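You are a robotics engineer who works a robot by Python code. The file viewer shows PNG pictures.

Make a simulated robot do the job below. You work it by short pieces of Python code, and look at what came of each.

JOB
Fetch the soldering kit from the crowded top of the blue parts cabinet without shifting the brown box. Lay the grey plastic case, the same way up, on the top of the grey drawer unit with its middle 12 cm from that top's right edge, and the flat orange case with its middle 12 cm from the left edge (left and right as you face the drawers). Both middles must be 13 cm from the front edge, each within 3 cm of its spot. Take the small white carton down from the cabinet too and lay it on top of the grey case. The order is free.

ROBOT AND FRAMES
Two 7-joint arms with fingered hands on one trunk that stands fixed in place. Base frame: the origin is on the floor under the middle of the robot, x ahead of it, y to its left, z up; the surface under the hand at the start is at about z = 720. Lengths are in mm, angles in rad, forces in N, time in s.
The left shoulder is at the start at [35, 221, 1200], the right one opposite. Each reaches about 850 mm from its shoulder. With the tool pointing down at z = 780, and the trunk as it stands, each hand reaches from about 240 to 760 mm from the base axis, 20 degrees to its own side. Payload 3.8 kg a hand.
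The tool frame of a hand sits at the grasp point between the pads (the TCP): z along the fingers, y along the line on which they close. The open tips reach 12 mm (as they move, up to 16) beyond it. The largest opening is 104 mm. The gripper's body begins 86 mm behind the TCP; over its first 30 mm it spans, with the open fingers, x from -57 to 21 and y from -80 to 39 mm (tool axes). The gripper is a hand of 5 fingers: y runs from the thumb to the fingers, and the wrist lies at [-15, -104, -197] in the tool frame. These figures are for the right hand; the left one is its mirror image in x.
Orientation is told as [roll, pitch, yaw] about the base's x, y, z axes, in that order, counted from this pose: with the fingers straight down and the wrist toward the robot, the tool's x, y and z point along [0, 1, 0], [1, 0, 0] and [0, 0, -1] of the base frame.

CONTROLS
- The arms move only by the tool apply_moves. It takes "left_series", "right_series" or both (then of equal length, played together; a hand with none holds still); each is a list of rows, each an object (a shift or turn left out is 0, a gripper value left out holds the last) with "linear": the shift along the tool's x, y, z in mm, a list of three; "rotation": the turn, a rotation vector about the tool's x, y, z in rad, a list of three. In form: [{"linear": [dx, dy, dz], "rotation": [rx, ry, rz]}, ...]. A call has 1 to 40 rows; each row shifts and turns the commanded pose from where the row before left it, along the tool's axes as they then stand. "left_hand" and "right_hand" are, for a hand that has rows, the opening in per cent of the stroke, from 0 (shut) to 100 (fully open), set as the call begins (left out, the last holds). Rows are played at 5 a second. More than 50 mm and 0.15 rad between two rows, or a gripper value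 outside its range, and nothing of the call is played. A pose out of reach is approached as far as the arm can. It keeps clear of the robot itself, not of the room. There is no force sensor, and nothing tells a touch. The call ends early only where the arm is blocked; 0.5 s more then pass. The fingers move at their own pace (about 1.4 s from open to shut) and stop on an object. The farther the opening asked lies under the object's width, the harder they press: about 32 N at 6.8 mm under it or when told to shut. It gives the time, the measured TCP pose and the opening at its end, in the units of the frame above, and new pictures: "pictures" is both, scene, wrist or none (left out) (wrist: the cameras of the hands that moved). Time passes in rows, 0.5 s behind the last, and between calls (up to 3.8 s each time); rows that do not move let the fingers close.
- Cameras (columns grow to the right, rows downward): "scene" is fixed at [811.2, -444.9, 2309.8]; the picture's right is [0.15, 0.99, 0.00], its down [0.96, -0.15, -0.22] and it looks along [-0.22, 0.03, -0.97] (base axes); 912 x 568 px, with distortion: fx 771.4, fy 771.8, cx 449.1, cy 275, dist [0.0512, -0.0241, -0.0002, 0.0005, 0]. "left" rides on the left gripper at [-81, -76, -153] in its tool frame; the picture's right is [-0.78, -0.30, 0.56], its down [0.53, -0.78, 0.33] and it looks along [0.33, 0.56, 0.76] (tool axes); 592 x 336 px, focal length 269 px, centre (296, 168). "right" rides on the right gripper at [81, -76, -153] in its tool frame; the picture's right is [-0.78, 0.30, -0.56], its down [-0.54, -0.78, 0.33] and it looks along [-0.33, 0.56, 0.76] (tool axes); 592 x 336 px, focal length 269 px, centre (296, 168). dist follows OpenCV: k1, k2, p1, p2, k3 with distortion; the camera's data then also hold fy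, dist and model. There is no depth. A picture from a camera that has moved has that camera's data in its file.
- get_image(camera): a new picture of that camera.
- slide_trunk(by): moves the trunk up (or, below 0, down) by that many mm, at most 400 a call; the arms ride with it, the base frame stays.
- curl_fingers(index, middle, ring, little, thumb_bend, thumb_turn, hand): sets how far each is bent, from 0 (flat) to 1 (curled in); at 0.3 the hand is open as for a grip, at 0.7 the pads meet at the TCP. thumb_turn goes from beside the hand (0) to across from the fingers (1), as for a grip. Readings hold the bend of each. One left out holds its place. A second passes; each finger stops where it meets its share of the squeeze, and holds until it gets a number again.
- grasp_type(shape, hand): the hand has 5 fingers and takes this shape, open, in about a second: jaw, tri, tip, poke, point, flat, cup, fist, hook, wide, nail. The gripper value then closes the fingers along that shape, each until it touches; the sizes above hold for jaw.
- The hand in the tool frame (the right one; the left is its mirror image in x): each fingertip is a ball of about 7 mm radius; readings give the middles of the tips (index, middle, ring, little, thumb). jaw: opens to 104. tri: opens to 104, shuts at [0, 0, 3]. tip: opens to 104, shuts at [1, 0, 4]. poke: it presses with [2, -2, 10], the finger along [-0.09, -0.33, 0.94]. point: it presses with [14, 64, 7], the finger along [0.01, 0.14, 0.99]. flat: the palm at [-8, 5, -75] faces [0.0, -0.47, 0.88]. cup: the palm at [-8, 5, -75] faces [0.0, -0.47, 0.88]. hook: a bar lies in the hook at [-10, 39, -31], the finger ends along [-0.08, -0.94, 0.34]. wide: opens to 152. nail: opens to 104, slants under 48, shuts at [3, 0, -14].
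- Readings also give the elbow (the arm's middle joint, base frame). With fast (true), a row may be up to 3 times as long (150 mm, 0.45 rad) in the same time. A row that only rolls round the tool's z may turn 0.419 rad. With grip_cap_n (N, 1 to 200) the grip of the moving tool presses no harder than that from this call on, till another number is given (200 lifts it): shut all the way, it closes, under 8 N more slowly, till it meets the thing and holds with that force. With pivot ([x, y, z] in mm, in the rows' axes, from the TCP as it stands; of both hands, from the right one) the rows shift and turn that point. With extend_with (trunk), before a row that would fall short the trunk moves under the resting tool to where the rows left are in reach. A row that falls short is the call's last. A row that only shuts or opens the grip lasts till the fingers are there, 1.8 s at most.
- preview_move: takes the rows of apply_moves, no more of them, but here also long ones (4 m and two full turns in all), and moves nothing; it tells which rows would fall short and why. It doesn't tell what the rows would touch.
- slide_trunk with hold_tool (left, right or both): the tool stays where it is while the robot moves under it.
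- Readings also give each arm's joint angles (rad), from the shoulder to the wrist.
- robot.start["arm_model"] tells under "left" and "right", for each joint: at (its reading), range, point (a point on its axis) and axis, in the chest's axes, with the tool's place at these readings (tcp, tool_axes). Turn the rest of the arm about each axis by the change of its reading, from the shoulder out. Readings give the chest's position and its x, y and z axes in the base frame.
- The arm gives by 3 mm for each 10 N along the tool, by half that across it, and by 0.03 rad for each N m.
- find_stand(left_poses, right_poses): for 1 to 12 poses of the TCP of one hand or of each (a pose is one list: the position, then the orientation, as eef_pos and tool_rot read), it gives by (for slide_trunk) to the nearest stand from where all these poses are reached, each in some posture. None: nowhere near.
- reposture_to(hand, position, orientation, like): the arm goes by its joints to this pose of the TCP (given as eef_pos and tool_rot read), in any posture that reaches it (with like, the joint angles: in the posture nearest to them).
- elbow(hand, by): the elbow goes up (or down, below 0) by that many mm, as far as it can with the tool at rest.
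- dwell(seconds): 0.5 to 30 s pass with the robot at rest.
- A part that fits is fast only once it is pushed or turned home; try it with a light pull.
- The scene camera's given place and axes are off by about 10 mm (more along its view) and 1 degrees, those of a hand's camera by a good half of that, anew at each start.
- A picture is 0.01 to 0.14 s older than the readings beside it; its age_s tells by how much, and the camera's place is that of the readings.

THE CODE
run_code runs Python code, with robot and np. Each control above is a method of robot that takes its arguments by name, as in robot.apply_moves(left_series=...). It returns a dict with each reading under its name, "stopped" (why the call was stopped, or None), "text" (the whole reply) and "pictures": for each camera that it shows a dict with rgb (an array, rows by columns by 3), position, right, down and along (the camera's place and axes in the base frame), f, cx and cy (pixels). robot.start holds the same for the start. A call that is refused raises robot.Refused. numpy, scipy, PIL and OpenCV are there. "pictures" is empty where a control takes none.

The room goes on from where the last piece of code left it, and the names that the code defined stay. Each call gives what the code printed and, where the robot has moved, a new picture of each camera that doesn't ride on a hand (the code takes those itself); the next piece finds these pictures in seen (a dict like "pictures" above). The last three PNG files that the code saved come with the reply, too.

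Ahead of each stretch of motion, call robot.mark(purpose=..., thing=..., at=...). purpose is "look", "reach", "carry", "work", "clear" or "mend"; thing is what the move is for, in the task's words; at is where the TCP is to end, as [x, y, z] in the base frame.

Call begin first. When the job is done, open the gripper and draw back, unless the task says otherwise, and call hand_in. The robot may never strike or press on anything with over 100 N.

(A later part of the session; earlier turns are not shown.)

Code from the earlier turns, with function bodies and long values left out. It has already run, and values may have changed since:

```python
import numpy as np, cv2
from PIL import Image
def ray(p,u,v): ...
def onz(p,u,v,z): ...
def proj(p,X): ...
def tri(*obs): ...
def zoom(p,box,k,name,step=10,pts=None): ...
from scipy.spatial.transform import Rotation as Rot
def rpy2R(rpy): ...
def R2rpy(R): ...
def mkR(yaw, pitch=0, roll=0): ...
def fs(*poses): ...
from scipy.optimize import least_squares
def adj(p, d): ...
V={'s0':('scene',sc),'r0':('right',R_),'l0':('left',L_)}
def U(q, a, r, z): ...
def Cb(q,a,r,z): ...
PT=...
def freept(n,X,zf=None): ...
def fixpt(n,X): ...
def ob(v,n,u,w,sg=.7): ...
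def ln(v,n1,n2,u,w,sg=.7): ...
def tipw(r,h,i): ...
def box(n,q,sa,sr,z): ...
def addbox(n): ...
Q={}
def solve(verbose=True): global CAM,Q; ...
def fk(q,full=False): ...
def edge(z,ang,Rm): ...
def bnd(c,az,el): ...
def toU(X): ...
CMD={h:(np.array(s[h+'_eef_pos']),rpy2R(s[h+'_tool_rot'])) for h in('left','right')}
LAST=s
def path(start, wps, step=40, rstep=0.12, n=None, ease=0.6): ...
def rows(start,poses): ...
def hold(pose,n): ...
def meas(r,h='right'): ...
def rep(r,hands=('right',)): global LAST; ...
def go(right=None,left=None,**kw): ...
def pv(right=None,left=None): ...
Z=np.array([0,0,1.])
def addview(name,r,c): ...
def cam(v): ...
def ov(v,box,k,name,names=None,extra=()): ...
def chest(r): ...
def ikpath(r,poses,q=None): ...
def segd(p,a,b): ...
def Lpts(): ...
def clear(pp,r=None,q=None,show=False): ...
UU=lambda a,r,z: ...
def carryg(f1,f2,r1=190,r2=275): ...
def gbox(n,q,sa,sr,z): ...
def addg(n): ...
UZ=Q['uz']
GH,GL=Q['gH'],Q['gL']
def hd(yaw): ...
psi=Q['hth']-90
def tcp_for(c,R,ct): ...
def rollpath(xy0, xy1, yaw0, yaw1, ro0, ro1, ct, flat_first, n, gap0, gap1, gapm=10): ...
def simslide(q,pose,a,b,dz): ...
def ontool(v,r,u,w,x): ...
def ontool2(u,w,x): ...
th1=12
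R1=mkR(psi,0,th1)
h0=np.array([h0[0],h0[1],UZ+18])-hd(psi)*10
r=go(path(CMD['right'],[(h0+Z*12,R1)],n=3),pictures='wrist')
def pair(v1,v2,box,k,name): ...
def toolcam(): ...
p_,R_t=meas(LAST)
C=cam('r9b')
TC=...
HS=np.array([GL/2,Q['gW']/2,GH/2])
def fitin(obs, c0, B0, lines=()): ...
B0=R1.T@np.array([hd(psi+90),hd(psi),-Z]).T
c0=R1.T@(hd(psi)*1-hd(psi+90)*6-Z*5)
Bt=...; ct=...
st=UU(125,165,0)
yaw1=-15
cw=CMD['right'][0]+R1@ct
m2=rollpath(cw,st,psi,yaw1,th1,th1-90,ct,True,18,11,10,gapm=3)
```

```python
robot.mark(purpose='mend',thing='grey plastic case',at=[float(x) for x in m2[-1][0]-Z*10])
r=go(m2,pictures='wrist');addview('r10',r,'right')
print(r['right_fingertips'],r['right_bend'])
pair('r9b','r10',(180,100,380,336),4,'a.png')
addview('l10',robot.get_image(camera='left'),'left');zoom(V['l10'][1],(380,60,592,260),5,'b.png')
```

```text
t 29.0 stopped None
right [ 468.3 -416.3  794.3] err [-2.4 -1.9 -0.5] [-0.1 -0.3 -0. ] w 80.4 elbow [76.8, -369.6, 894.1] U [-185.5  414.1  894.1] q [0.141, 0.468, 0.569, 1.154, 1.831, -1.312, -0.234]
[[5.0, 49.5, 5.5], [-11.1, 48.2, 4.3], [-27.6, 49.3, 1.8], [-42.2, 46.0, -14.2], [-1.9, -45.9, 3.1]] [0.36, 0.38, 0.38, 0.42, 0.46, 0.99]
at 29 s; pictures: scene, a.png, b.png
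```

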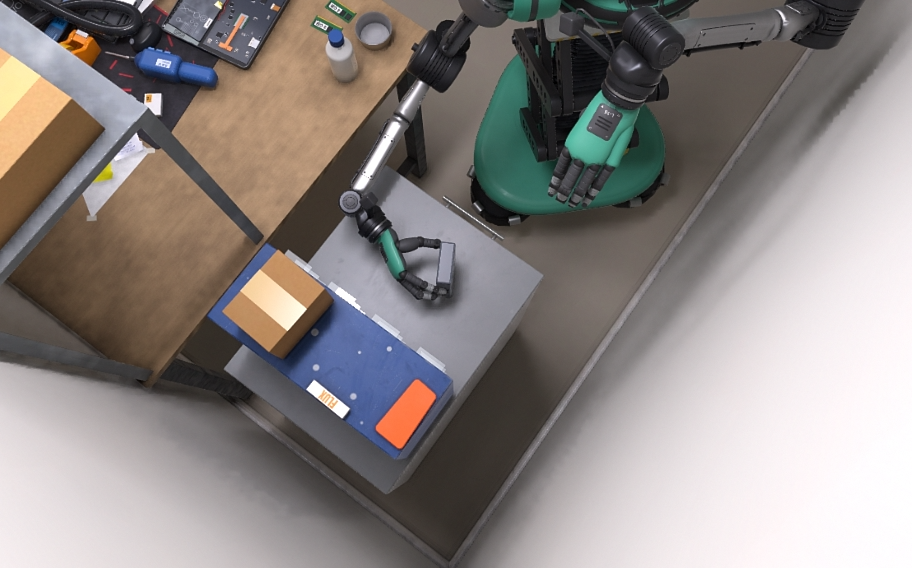

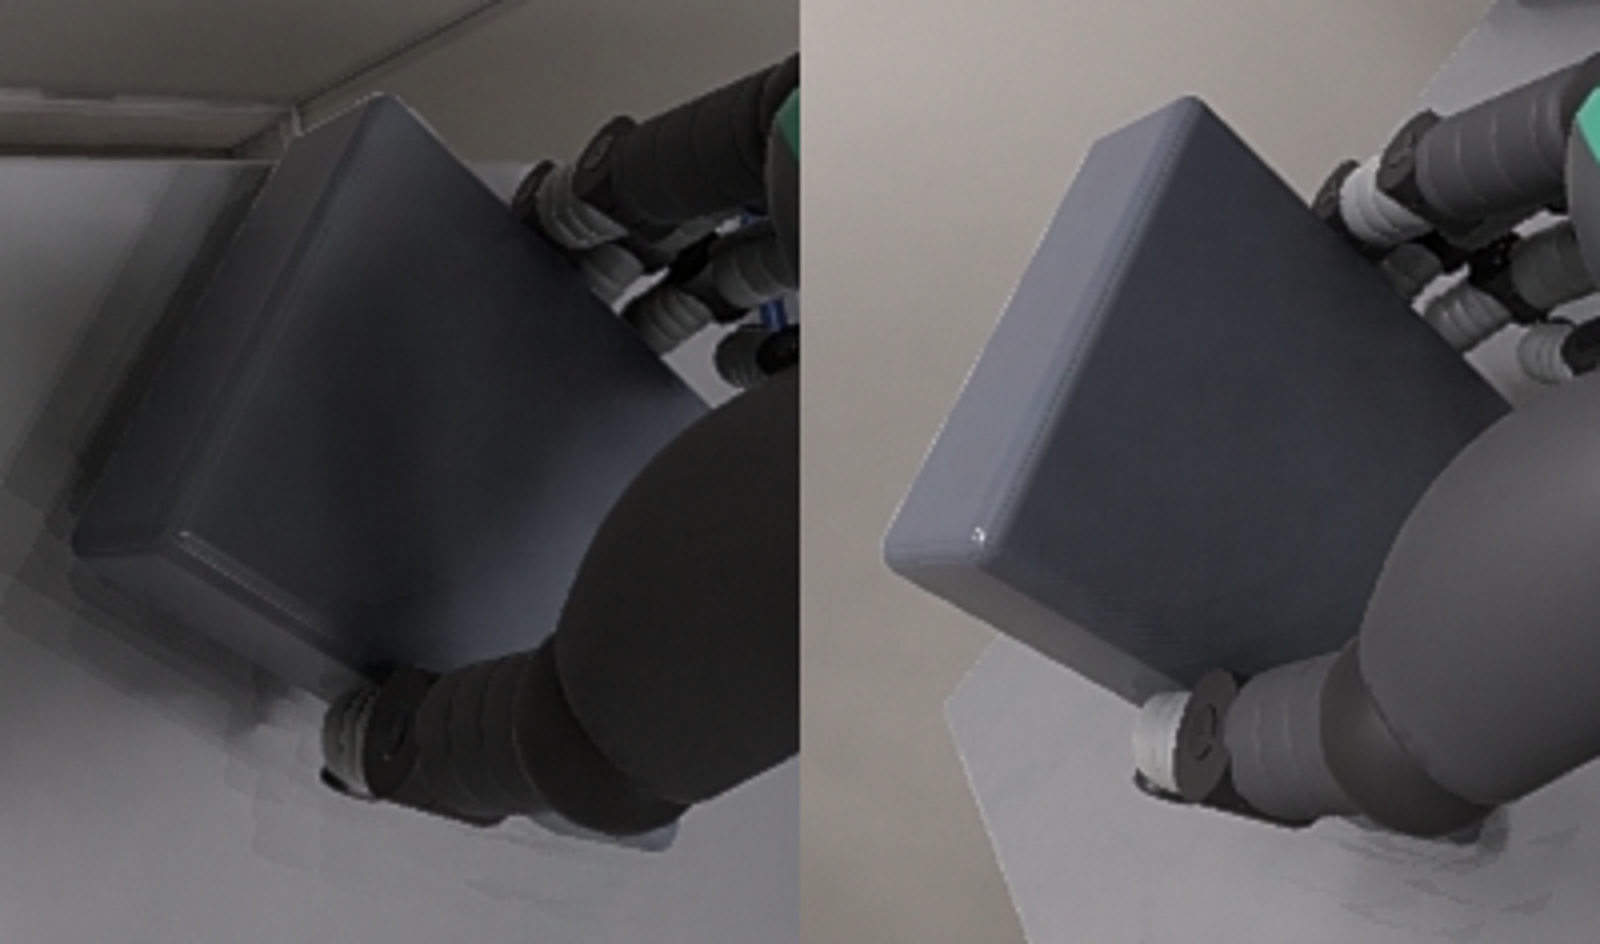

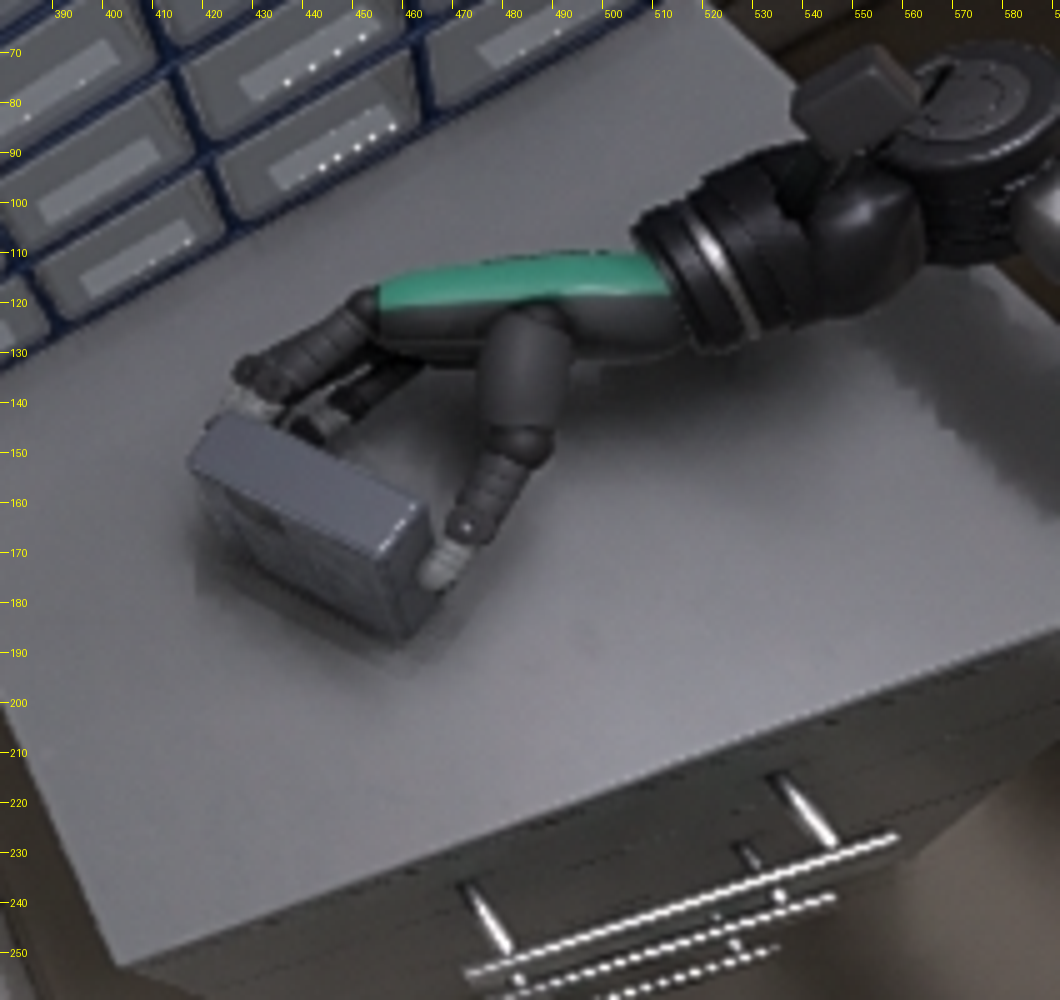

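```python
f=lambda X,Y:(180+(X-800)/4-.5,100+Y/4-.5)
ct,Bt=fitin([((1,1,-1),*f(1192,92)),((1,-1,-1),*f(980,560)),((1,-1,1),*f(880,562)),((1,1,1),*f(1096,142))],ct,Bt,[((1,1,-1),(-1,1,-1),*f(1510,408)),((1,-1,1),(-1,-1,1),*f(1135,704))])
p,R=meas(LAST);Bw=R@Bt;print(Bw*100)
low=min((p+R@(ct+Bt@(HS*np.array([a,b,c]))))[2] for a in(-1,1) for b in(-1,1) for c in(-1,1));print('gap',low-UZ,[(p+R@(ct+Bt@(HS*np.array([-1,b,c]))))[2]-UZ for b in(-1,1) for c in(-1,1)])
dR=Rot.align_vectors([[0,0,1]],[Bw[:,0]])[0];print(np.degrees(dR.as_rotvec()))
Rn=dR.as_matrix()@CMD['right'][1];cw=CMD['right'][0]+CMD['right'][1]@ct;cw[2]=UZ+GL/2-1
r=go(path(CMD['right'],[(cw-Rn@ct,Rn)],n=4),pictures='wrist');addview('r11',r,'right')
pair('r10','r11',(180,100,380,336),4,'a.png')
```

```text
shift [-1.2  1.   1.5] turn [-0.5  0.7 -1.4] res [ 0.9  0.7  0.4 -0.3 -1.1  0.2 -0.7  0.2  0.7  0.4]
[[ -2.6  96.4  26.6]
 [ -0.3 -26.6  96.4]
 [100.    2.4   1. ]]
gap 6.907088664491653 [np.float64(6.907088664491653), np.float64(7.193321425272529), np.float64(8.916436937433218), np.float64(9.202669698214095)]
[-0.2  1.5  0. ]
t 30.1 stopped None
right [ 471.  -416.2  786.9] err [ 0.1 -1.8  1.5] [-0.1 -0.5 -0. ] w 79.0 elbow [77.8, -369.5, 896.8] U [-184.9  413.3  896.8] q [0.152, 0.473, 0.555, 1.127, 1.819, -1.309, -0.236]
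at 30 s; pictures: scene, a.png
```

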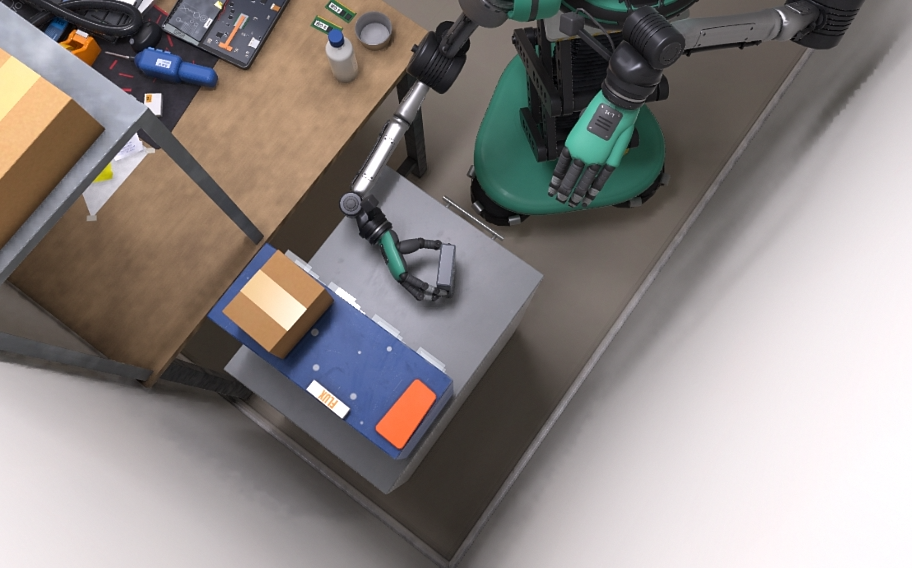

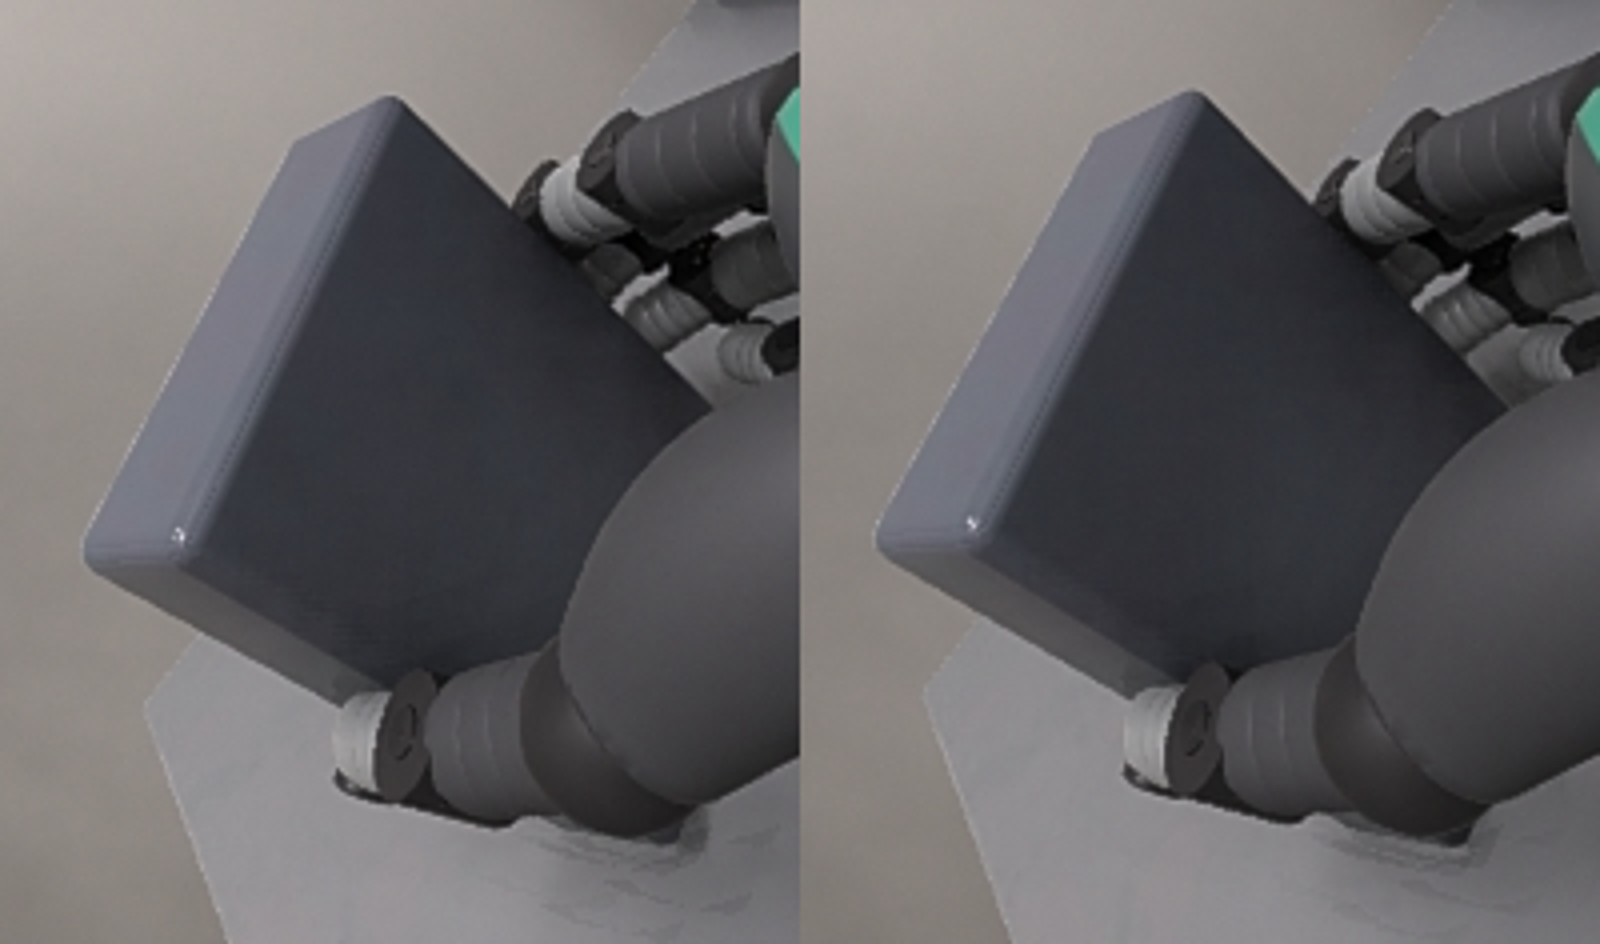

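```python
r=go(hold(CMD['right'],2),right_hand=100,pictures='wrist');addview('r12',r,'right');print(r['right_fingertips'])
pair('r11','r12',(180,100,380,336),4,'a.png')
addview('l12',robot.get_image(camera='left'),'left');zoom(V['l12'][1],(400,120,490,210),10,'b.png')
```

```text
t 31.8 stopped None
right [ 470.3 -415.5  784.7] err [-0.6 -1.1 -0.7] [-0.  -0.1 -0.1] w 103.0 elbow [77.8, -369.5, 896.8] U [-184.9  413.3  896.8] q [0.152, 0.473, 0.553, 1.126, 1.817, -1.309, -0.234]
[[6.4, 57.6, 3.8], [-11.3, 59.0, 3.8], [-27.6, 60.0, 0.7], [-43.5, 53.6, -17.1], [0.4, -60.4, 1.9]]
at 32 s; pictures: scene, a.png, b.png
```

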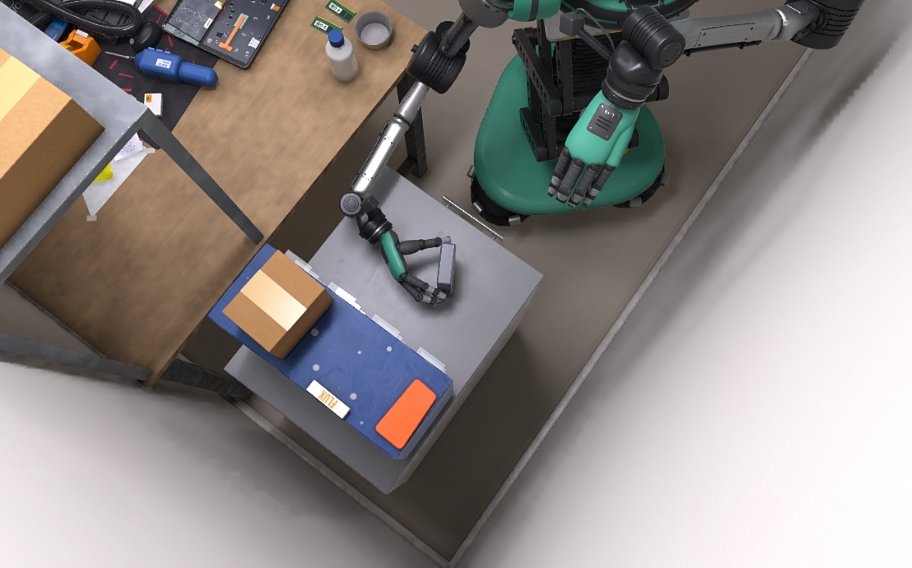

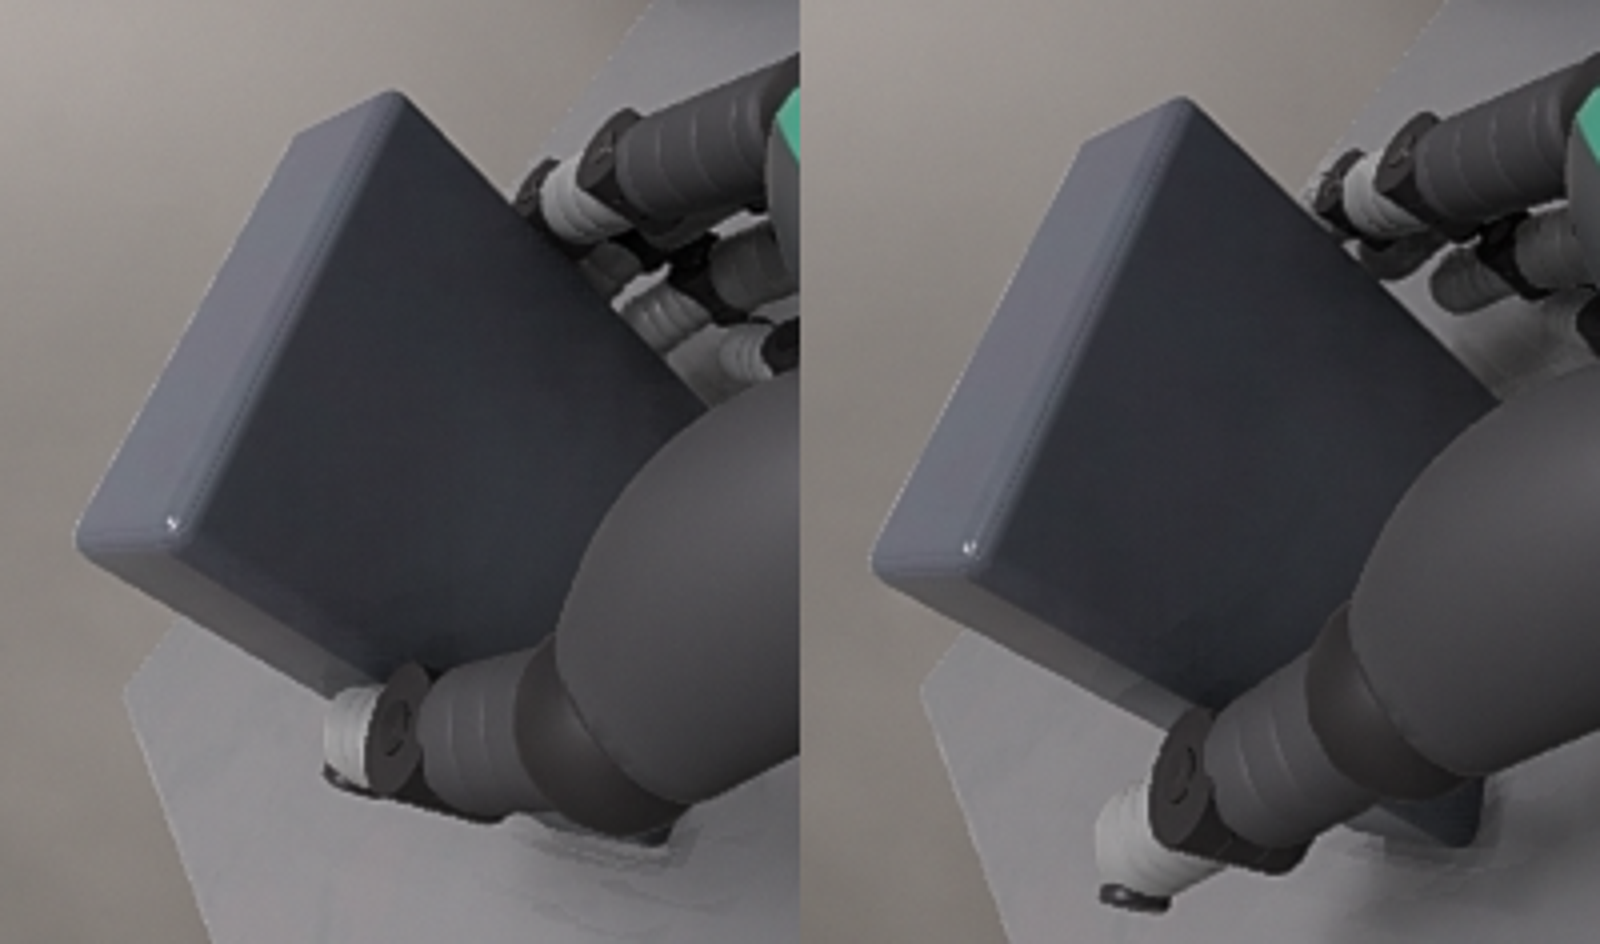

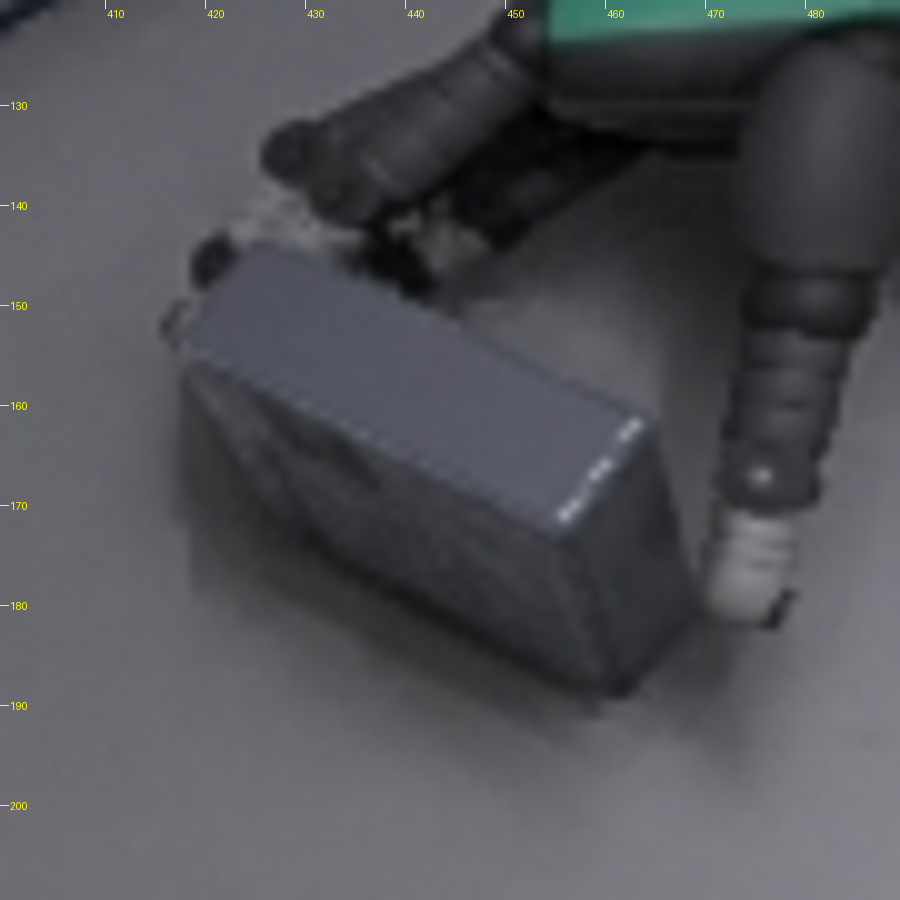

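```python
ct,Bt=fitin([((1,1,-1),*f(1184,93)),((1,-1,-1),*f(970,572)),((1,-1,1),*f(868,574)),((1,1,1),*f(1084,146)),((-1,-1,-1),*f(1476,850))],ct,Bt,[((1,1,-1),(-1,1,-1),*f(1500,400)),((1,-1,1),(-1,-1,1),*f(1165,727))])
p,R=meas(LAST);Bw=R@Bt;sc_=p+R@ct;print(sc_,sc_[2]-UZ-GL/2,Bw*100)
yaw1=np.degrees(np.arctan2(Bw[1,1],Bw[0,1]));print(yaw1)
sc_[2]=UZ+GL/2
Ld=hd(yaw1+90);Fd=hd(yaw1)
TH2=72
R2=mkR(yaw1,0,TH2);h2=sc_+Ld*5-Z*5-Fd*2.5
def corners(c): return [c+Z*a*GL/2+Ld*b*GH/2 for a in(-1,1) for b in(-1,1)]
def depth(pose):
    p,R=pose;cs=corners(sc_);pts=[cs[i]+(cs[j]-cs[i])*u for i,j in((0,2),(2,3),(3,1)) for u in np.linspace(0,1,30)]
    t=np.array([R.T@(x-p) for x in pts]);m=(t[:,0]>-58)&(t[:,0]<24);return -t[m,2].min() if m.any() else -99
W=lambda l,z,ro:(sc_+Ld*l+Z*z-Fd*1.5,mkR(yaw1,0,ro))
m3=path(CMD['right'],[W(-30,16,-70),W(-30,55,-40),W(-3,76,0),W(26,60,35),W(42,12,TH2-4),(h2+Ld*30+Z*6,R2)],rstep=.125,step=30)
print([round(depth(x)) for x in m3]);q=clear(m3);pv(m3)
c2=R2.T@(sc_-h2)
for yaw2 in(45,-45):
    m4=rollpath(sc_,UU(130,Q['uW']-120,0),yaw1,yaw2,TH2,TH2-90,c2,False,18,8,8,3);print(yaw2,end=' ');clear([(h2,R2)]+m4,q=q)
```

```text
shift [ 1.  -1.6 -0.8] turn [ 0.1 -0.2 -0.5] res [ 0.5  0.9  0.2 -0.3 -0.7  0.1 -0.2 -0.1  0.1 -0.4  0.5 -0.3]
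[ 471.6 -412.3  779.6] -0.41974669821345856 [[ -0.4  96.5  26.4]
 [  0.3 -26.4  96.5]
 [100.    0.5  -0.2]]
-15.298038700386854
[4, -7, -6, -2, -5, -8, -11, -12, -14, -16, -18, -19, -16, -14, -12, -10, -9, -8, -8, -8, -8, -8, -4]
{'bottle': 69, 'bowl': 99, 'desk': 119, 'left': 169, 'lim': 8, 'err': 0} end elbow [ 181.6 -379.   937.6] [  36.   38.  -57.   91.  -27. -107.   27.] 23
every row is in reach
right fingertips at the last pose, as now bent (base frame): [[533.0, -394.0, 775.0], [533.0, -401.0, 790.0], [534.0, -403.0, 808.0], [531.0, -390.0, 827.0], [420.0, -364.0, 780.0]]
45 {'bottle': 132, 'bowl': 194, 'desk': 185, 'left': 273, 'lim': 5, 'err': 0} end elbow [ 201.  -471.4 1173.7] [-61. 122.  -7.  64.  25.  63.  69.] 19
-45 {'bottle': 95, 'bowl': 157, 'desk': 183, 'left': 239, 'lim': 10, 'err': 0} end elbow [ -60.1 -457.9 1014.4] [-40.  51.  30. 112.  35. -42.  63.] 19
at 32 s; pictures: scene
```

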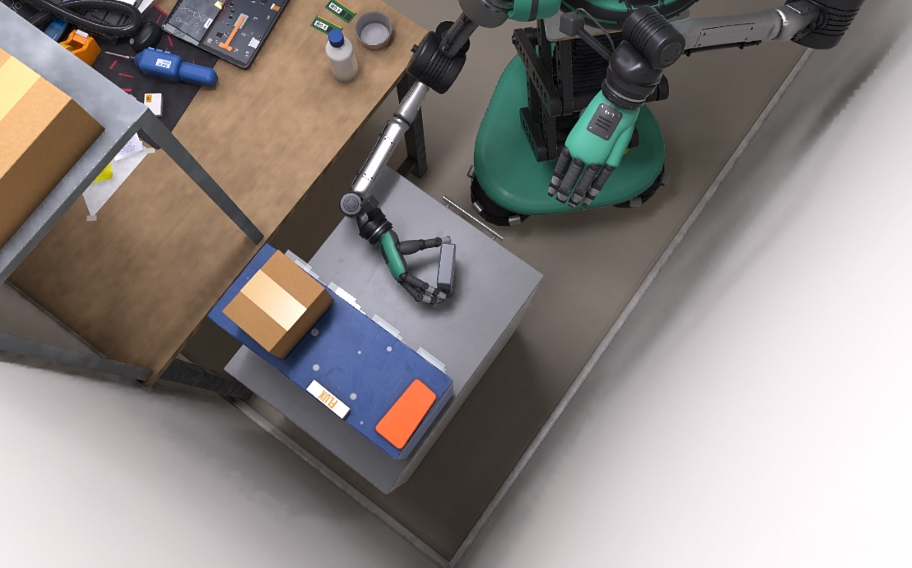

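```python
robot.mark(purpose='mend',thing='grey plastic case',at=[float(x) for x in h2])
r=go(m3,pictures='wrist');addview('r13',r,'right');print(r['right_fingertips'])
SC=[sc_+Z*a*GL/2+Ld*b*GH/2+Fd*c*Q['gW']/2 for a in(-1,1) for b in(-1,1) for c in(-1,1)]
ov('r13',(120,60,420,336),4,'a.png',['uFL'],SC)
```

```text
t 36.8 stopped None
right [ 479.9 -377.4  780.8] err [ 1.4  0.5 -0.2] [-0.   0.   0.2] w 103.0 elbow [180.5, -379.4, 937.0] U [-105.1  347.9  937. ] q [0.628, 0.649, -0.993, 1.587, -0.48, -1.859, 0.466]
[[6.4, 57.6, 3.8], [-11.3, 59.0, 3.8], [-27.6, 60.0, 0.7], [-43.5, 53.6, -17.1], [0.4, -60.4, 1.9]]
at 37 s; pictures: scene, a.png
```

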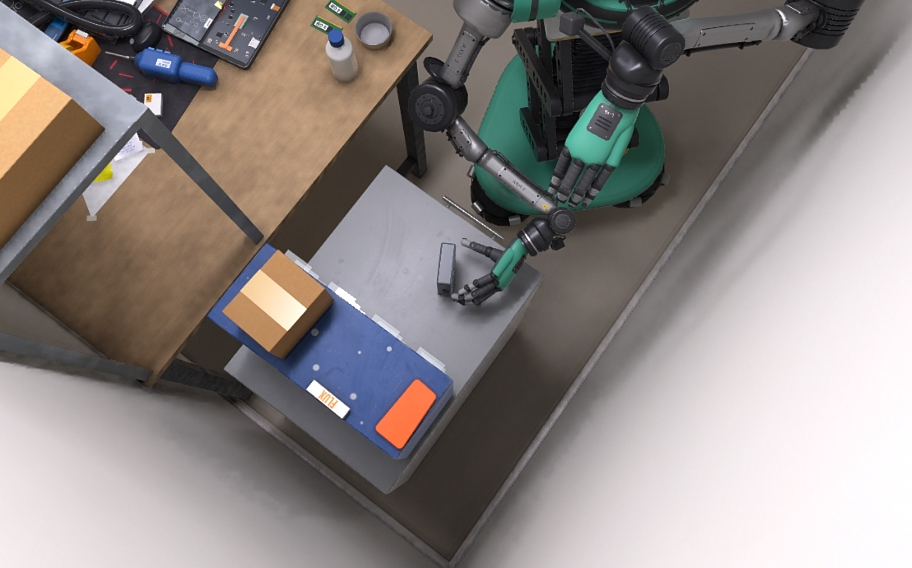

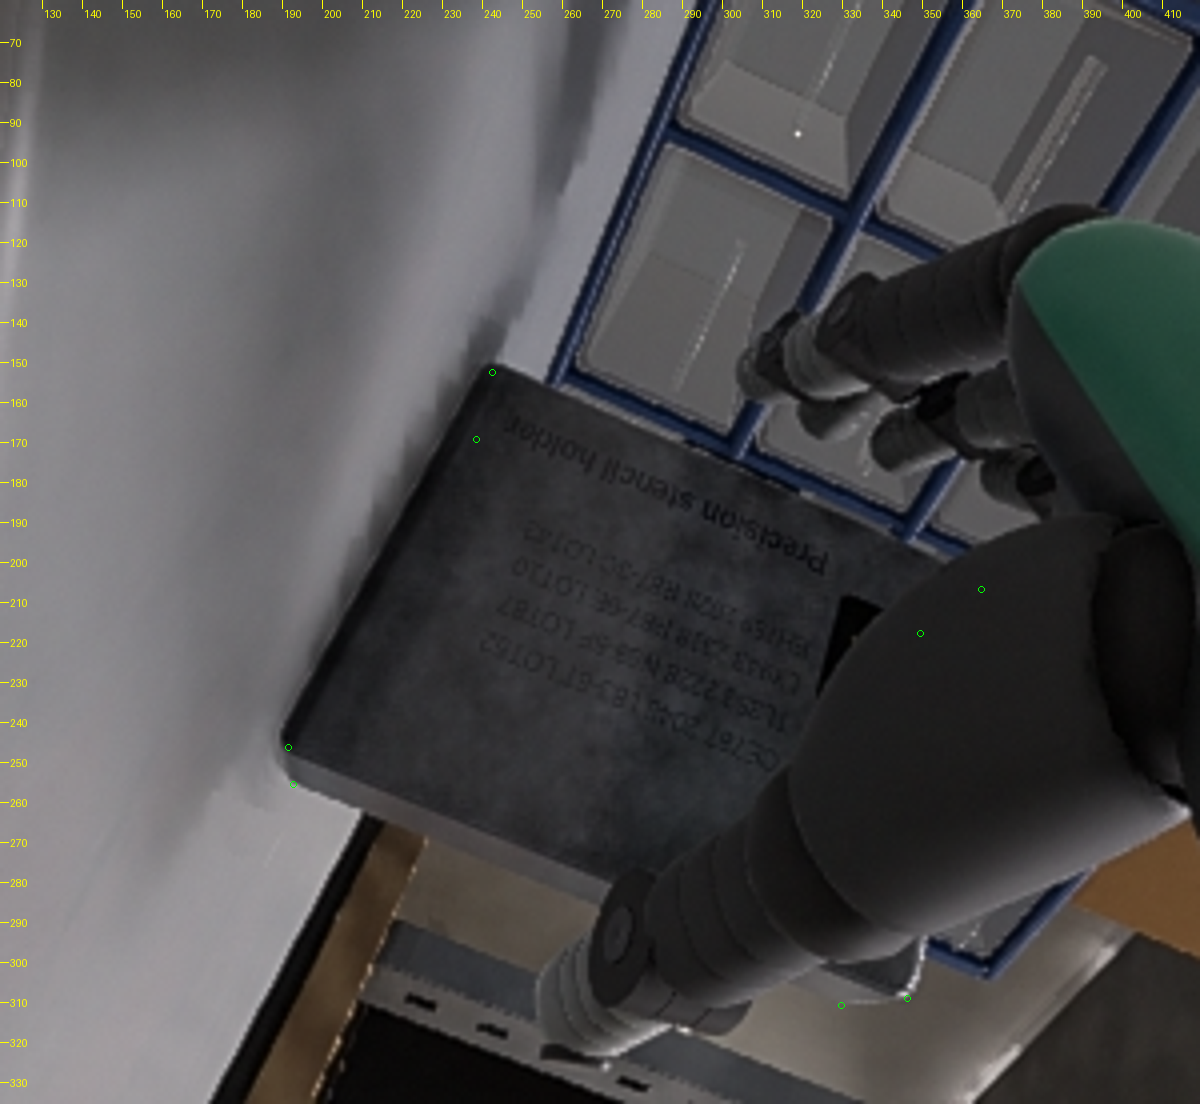

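```python
h2=h2+Fd*.5-Ld*.5
r=go(path(CMD['right'],[(h2,R2)],n=4))
r=go(hold(CMD['right'],2),right_hand=0,pictures='wrist');addview('r14',r,'right');print(r['right_fingertips'],r['right_bend'])
print([round((tipw(r,'right',i)-sc_)@Ld+GH/2,1) for i in range(5)])
ov('r14',(120,60,420,336),4,'a.png',['uFL'],SC)
```

```text
t 38.0 stopped None
right [ 472.4 -409.6  776.6] err [ 1.5 -2.1  1.6] [ 0.1 -0.1  0.2] w 103.0 elbow [167.4, -398.5, 944.4] U [-100.9  370.7  944.4] q [0.602, 0.731, -0.986, 1.611, -0.443, -1.813, 0.503]
t 39.1 stopped None
right [ 472.  -409.4  776.1] err [ 1.1 -1.9  1.1] [0.1 0.1 0.2] w 90.8 elbow [167.4, -398.5, 944.4] U [-100.9  370.7  944.4] q [0.602, 0.73, -0.986, 1.611, -0.442, -1.813, 0.503]
[[5.9, 55.7, 4.3], [-11.9, 45.2, 3.1], [-28.2, 47.7, 0.9], [-43.0, 47.2, -14.2], [-0.1, -55.0, 2.6]] [0.32, 0.41, 0.39, 0.41, 0.34, 0.97]
[np.float64(15.4), np.float64(10.9), np.float64(8.0), np.float64(17.7), np.float64(14.7)]
at 39 s; pictures: scene, a.png
```

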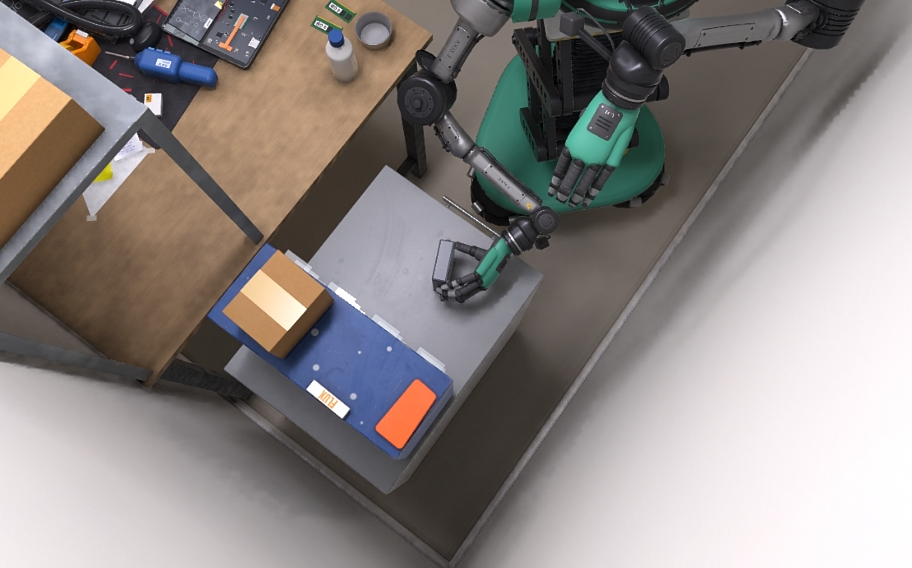

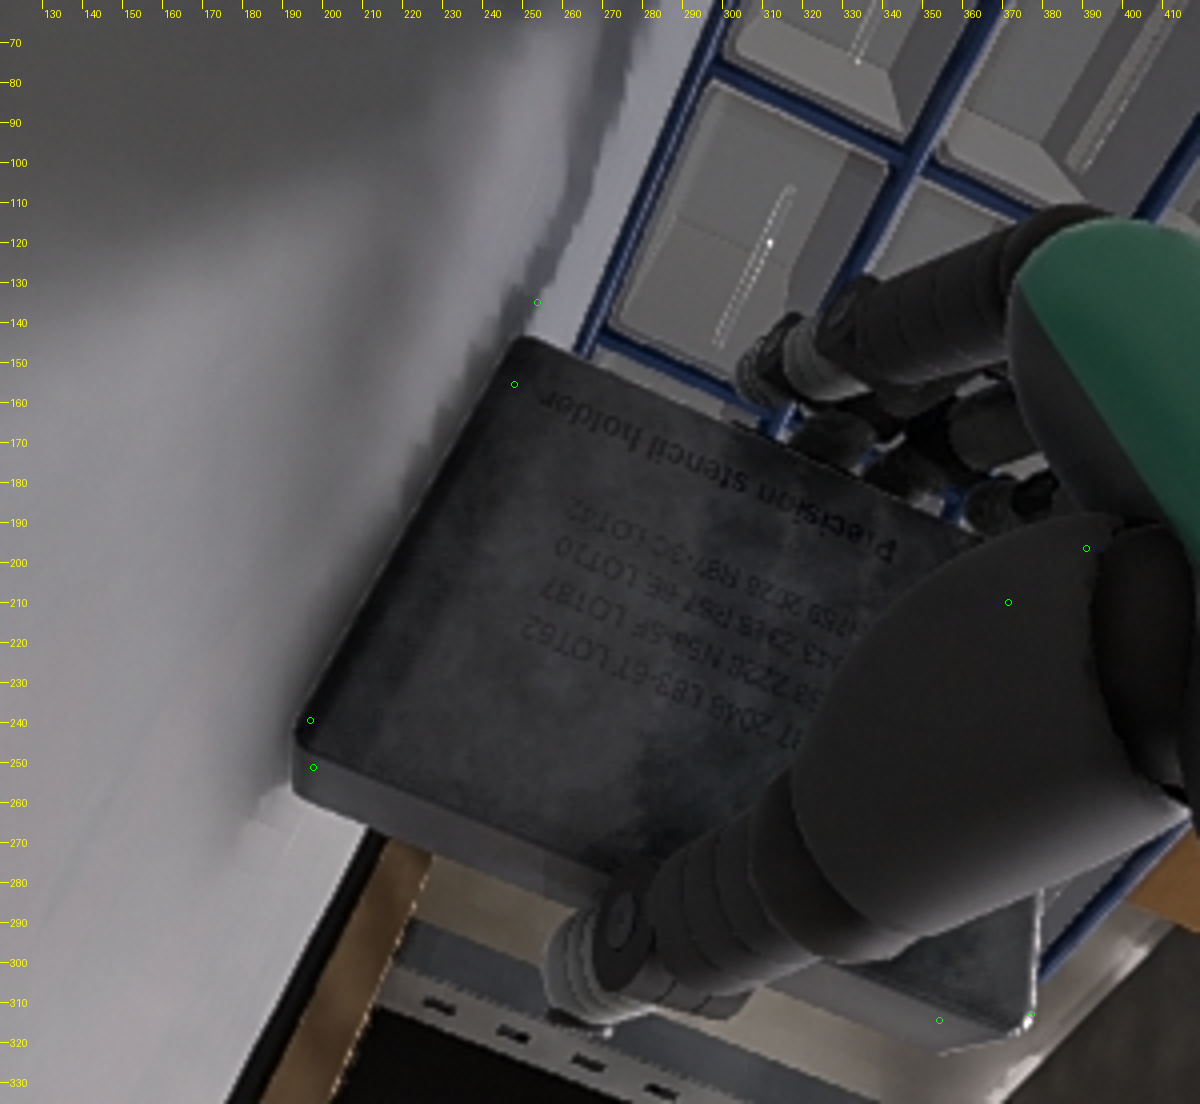

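```python
addview('r14b',robot.get_image(camera='right'),'right');addview('l14',robot.get_image(camera='left'),'left')
g=lambda X,Y:(120+X/4-.5,60+Y/4-.5)
p,R=meas(LAST)
B0=R.T@np.array([-Z,Fd,-Ld]).T;print(np.linalg.det(B0));c0=R.T@(sc_-p)
ct,Bt=fitin([((1,1,-1),*g(519,331)),((1,-1,-1),*g(291,742)),((1,-1,1),*g(291,793)),((-1,-1,-1),*g(1034,1028)),((-1,-1,1),*g(942,1056))],c0,B0,[((1,1,-1),(-1,1,-1),*g(985,537)),((-1,-1,-1),(-1,1,-1),*g(1042,890))])
print(ct,Bt*100,p+R@ct,R@Bt*100)
for t in LAST['right_fingertips']:print(Bt.T@(np.array(t)-ct))
print('IP',Bt.T@(np.array([0,-51,-16])-ct))
pair('r14','r14b',(180,100,400,336),3,'a.png');zoom(V['l14'][1],(400,120,520,240),9,'b.png');zoom(seen['scene'],(410,215,530,325),9,'c.png')
```

```text
1.0000000000000004
shift [ 0.3 -4.2  0.4] turn [ 4.7 -0.6  1.2] res [-0.3  0.2  0.3 -1.   0.1  1.1 -0.2  1.  -0.3 -0.9  0.5 -0.2]
[-4.3 -3.8  2. ] [[ 94.7  -2.4 -32. ]
 [ -0.4  99.6  -8.8]
 [ 32.1   8.5  94.3]] [ 467.5 -411.5  779.6] [[  -0.9   93.9  -34.4]
 [  -0.9  -34.4  -93.9]
 [-100.    -0.5    1.2]]
[10.1 59.2 -6.3]
[-7.1 49.1 -0.8]
[-23.2  51.8   2.1]
[-42.1  50.4  -7.4]
[  4.4 -51.    3.8]
IP [ -1.5 -48.6 -14.2]
at 39 s; pictures: a.png, b.png, c.png
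```

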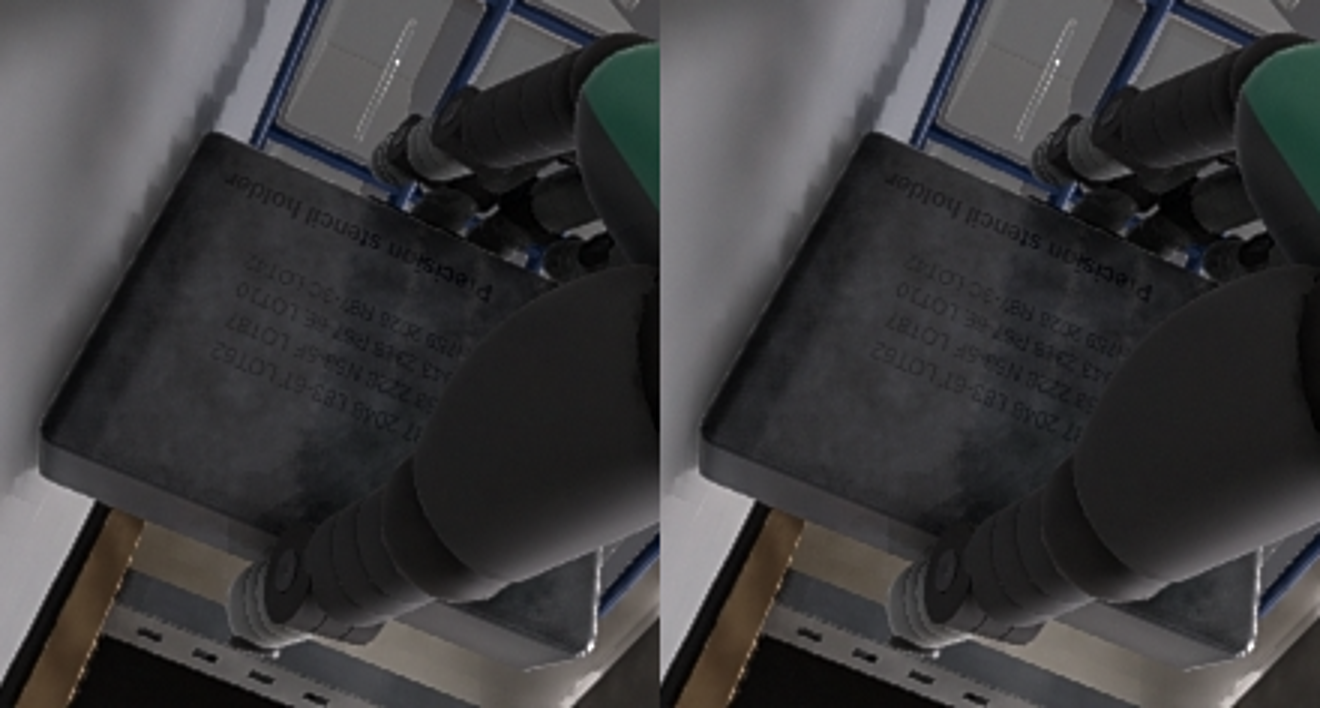

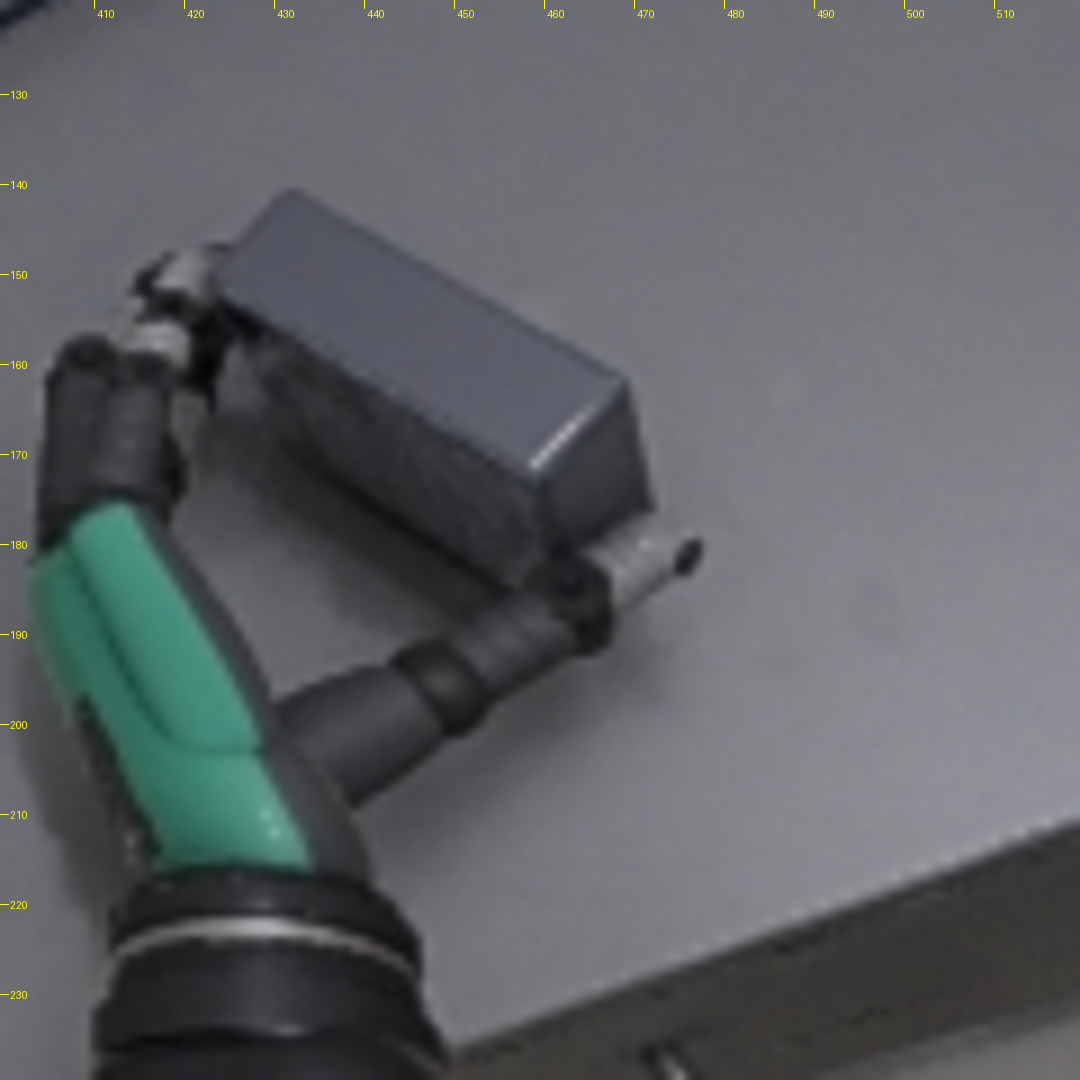

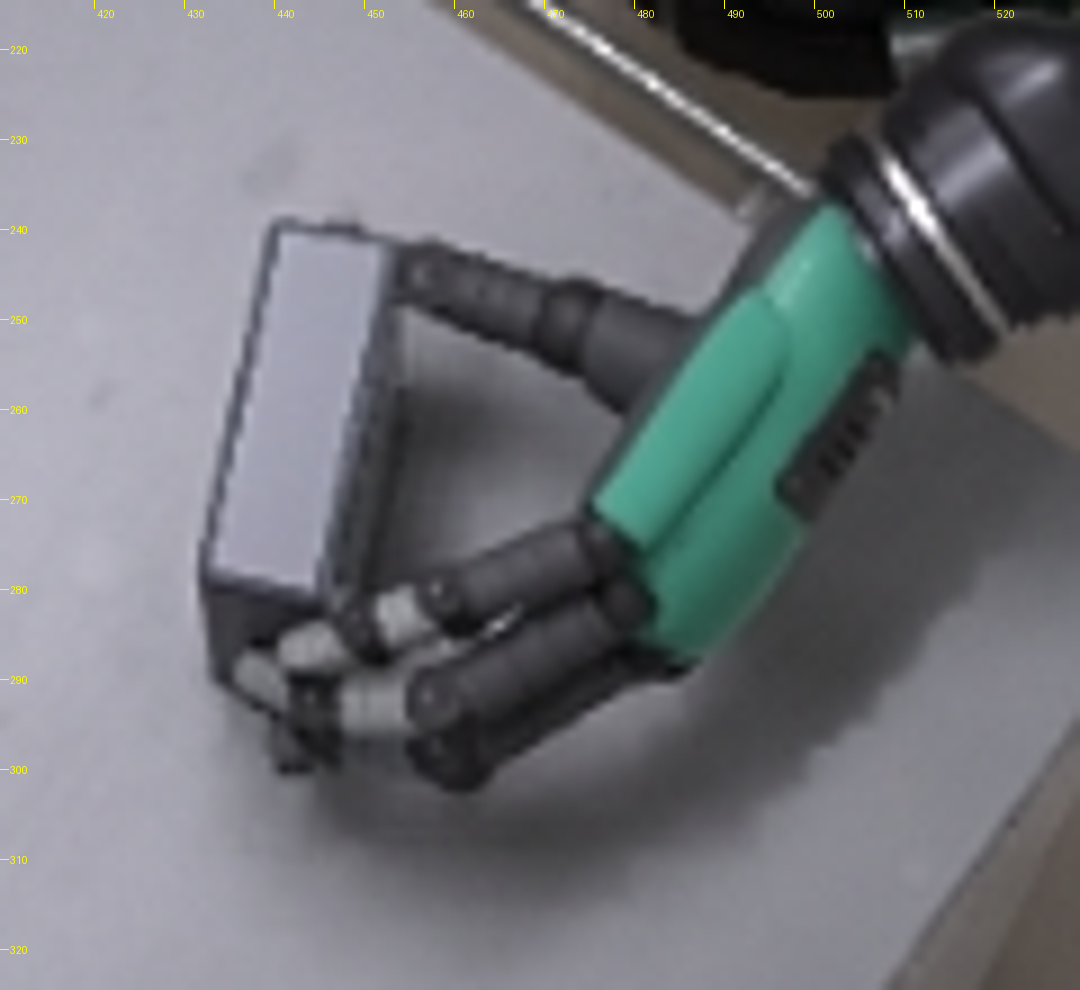

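```python
p,R=meas(LAST);sc_=p+R@ct;sc_[2]=UZ+GL/2;Bw=R@Bt
yaw1=np.degrees(np.arctan2(Bw[1,1],Bw[0,1]));Ld=hd(yaw1+90);Fd=hd(yaw1)
R2=mkR(yaw1,0,TH2);h2=sc_+Ld*7-Z*4-Fd*7-(p-CMD['right'][0])*.7;print(yaw1,h2-CMD['right'][0])
r=go(hold(CMD['right'],3)+path(CMD['right'],[(h2,R2)],n=3),right_hand=100,pictures='wrist');addview('r15',r,'right');print(r['right_fingertips'])
SC=[sc_+Z*a*GL/2+Ld*b*GH/2+Fd*c*Q['gW']/2 for a in(-1,1) for b in(-1,1) for c in(-1,1)]
ov('r15',(120,60,420,336),4,'a.png',['uFL'],SC)
```

```text
-20.146792497104183 [-8.3  6.3  0.2]
t 45.4 stopped None
right [ 462.3 -402.   775.1] err [-0.3 -0.8 -0.1] [0.2 0.  0.2] w 97.2 elbow [177.3, -388.7, 938.8] U [-100.8  356.8  938.8] q [0.609, 0.684, -0.969, 1.578, -0.442, -1.89, 0.508]
[[5.1, 58.5, 3.5], [-10.9, 58.9, 3.4], [-27.7, 58.4, -0.5], [-43.0, 57.4, -19.1], [-0.6, -58.4, 1.5]]
at 46 s; pictures: scene, a.png
```

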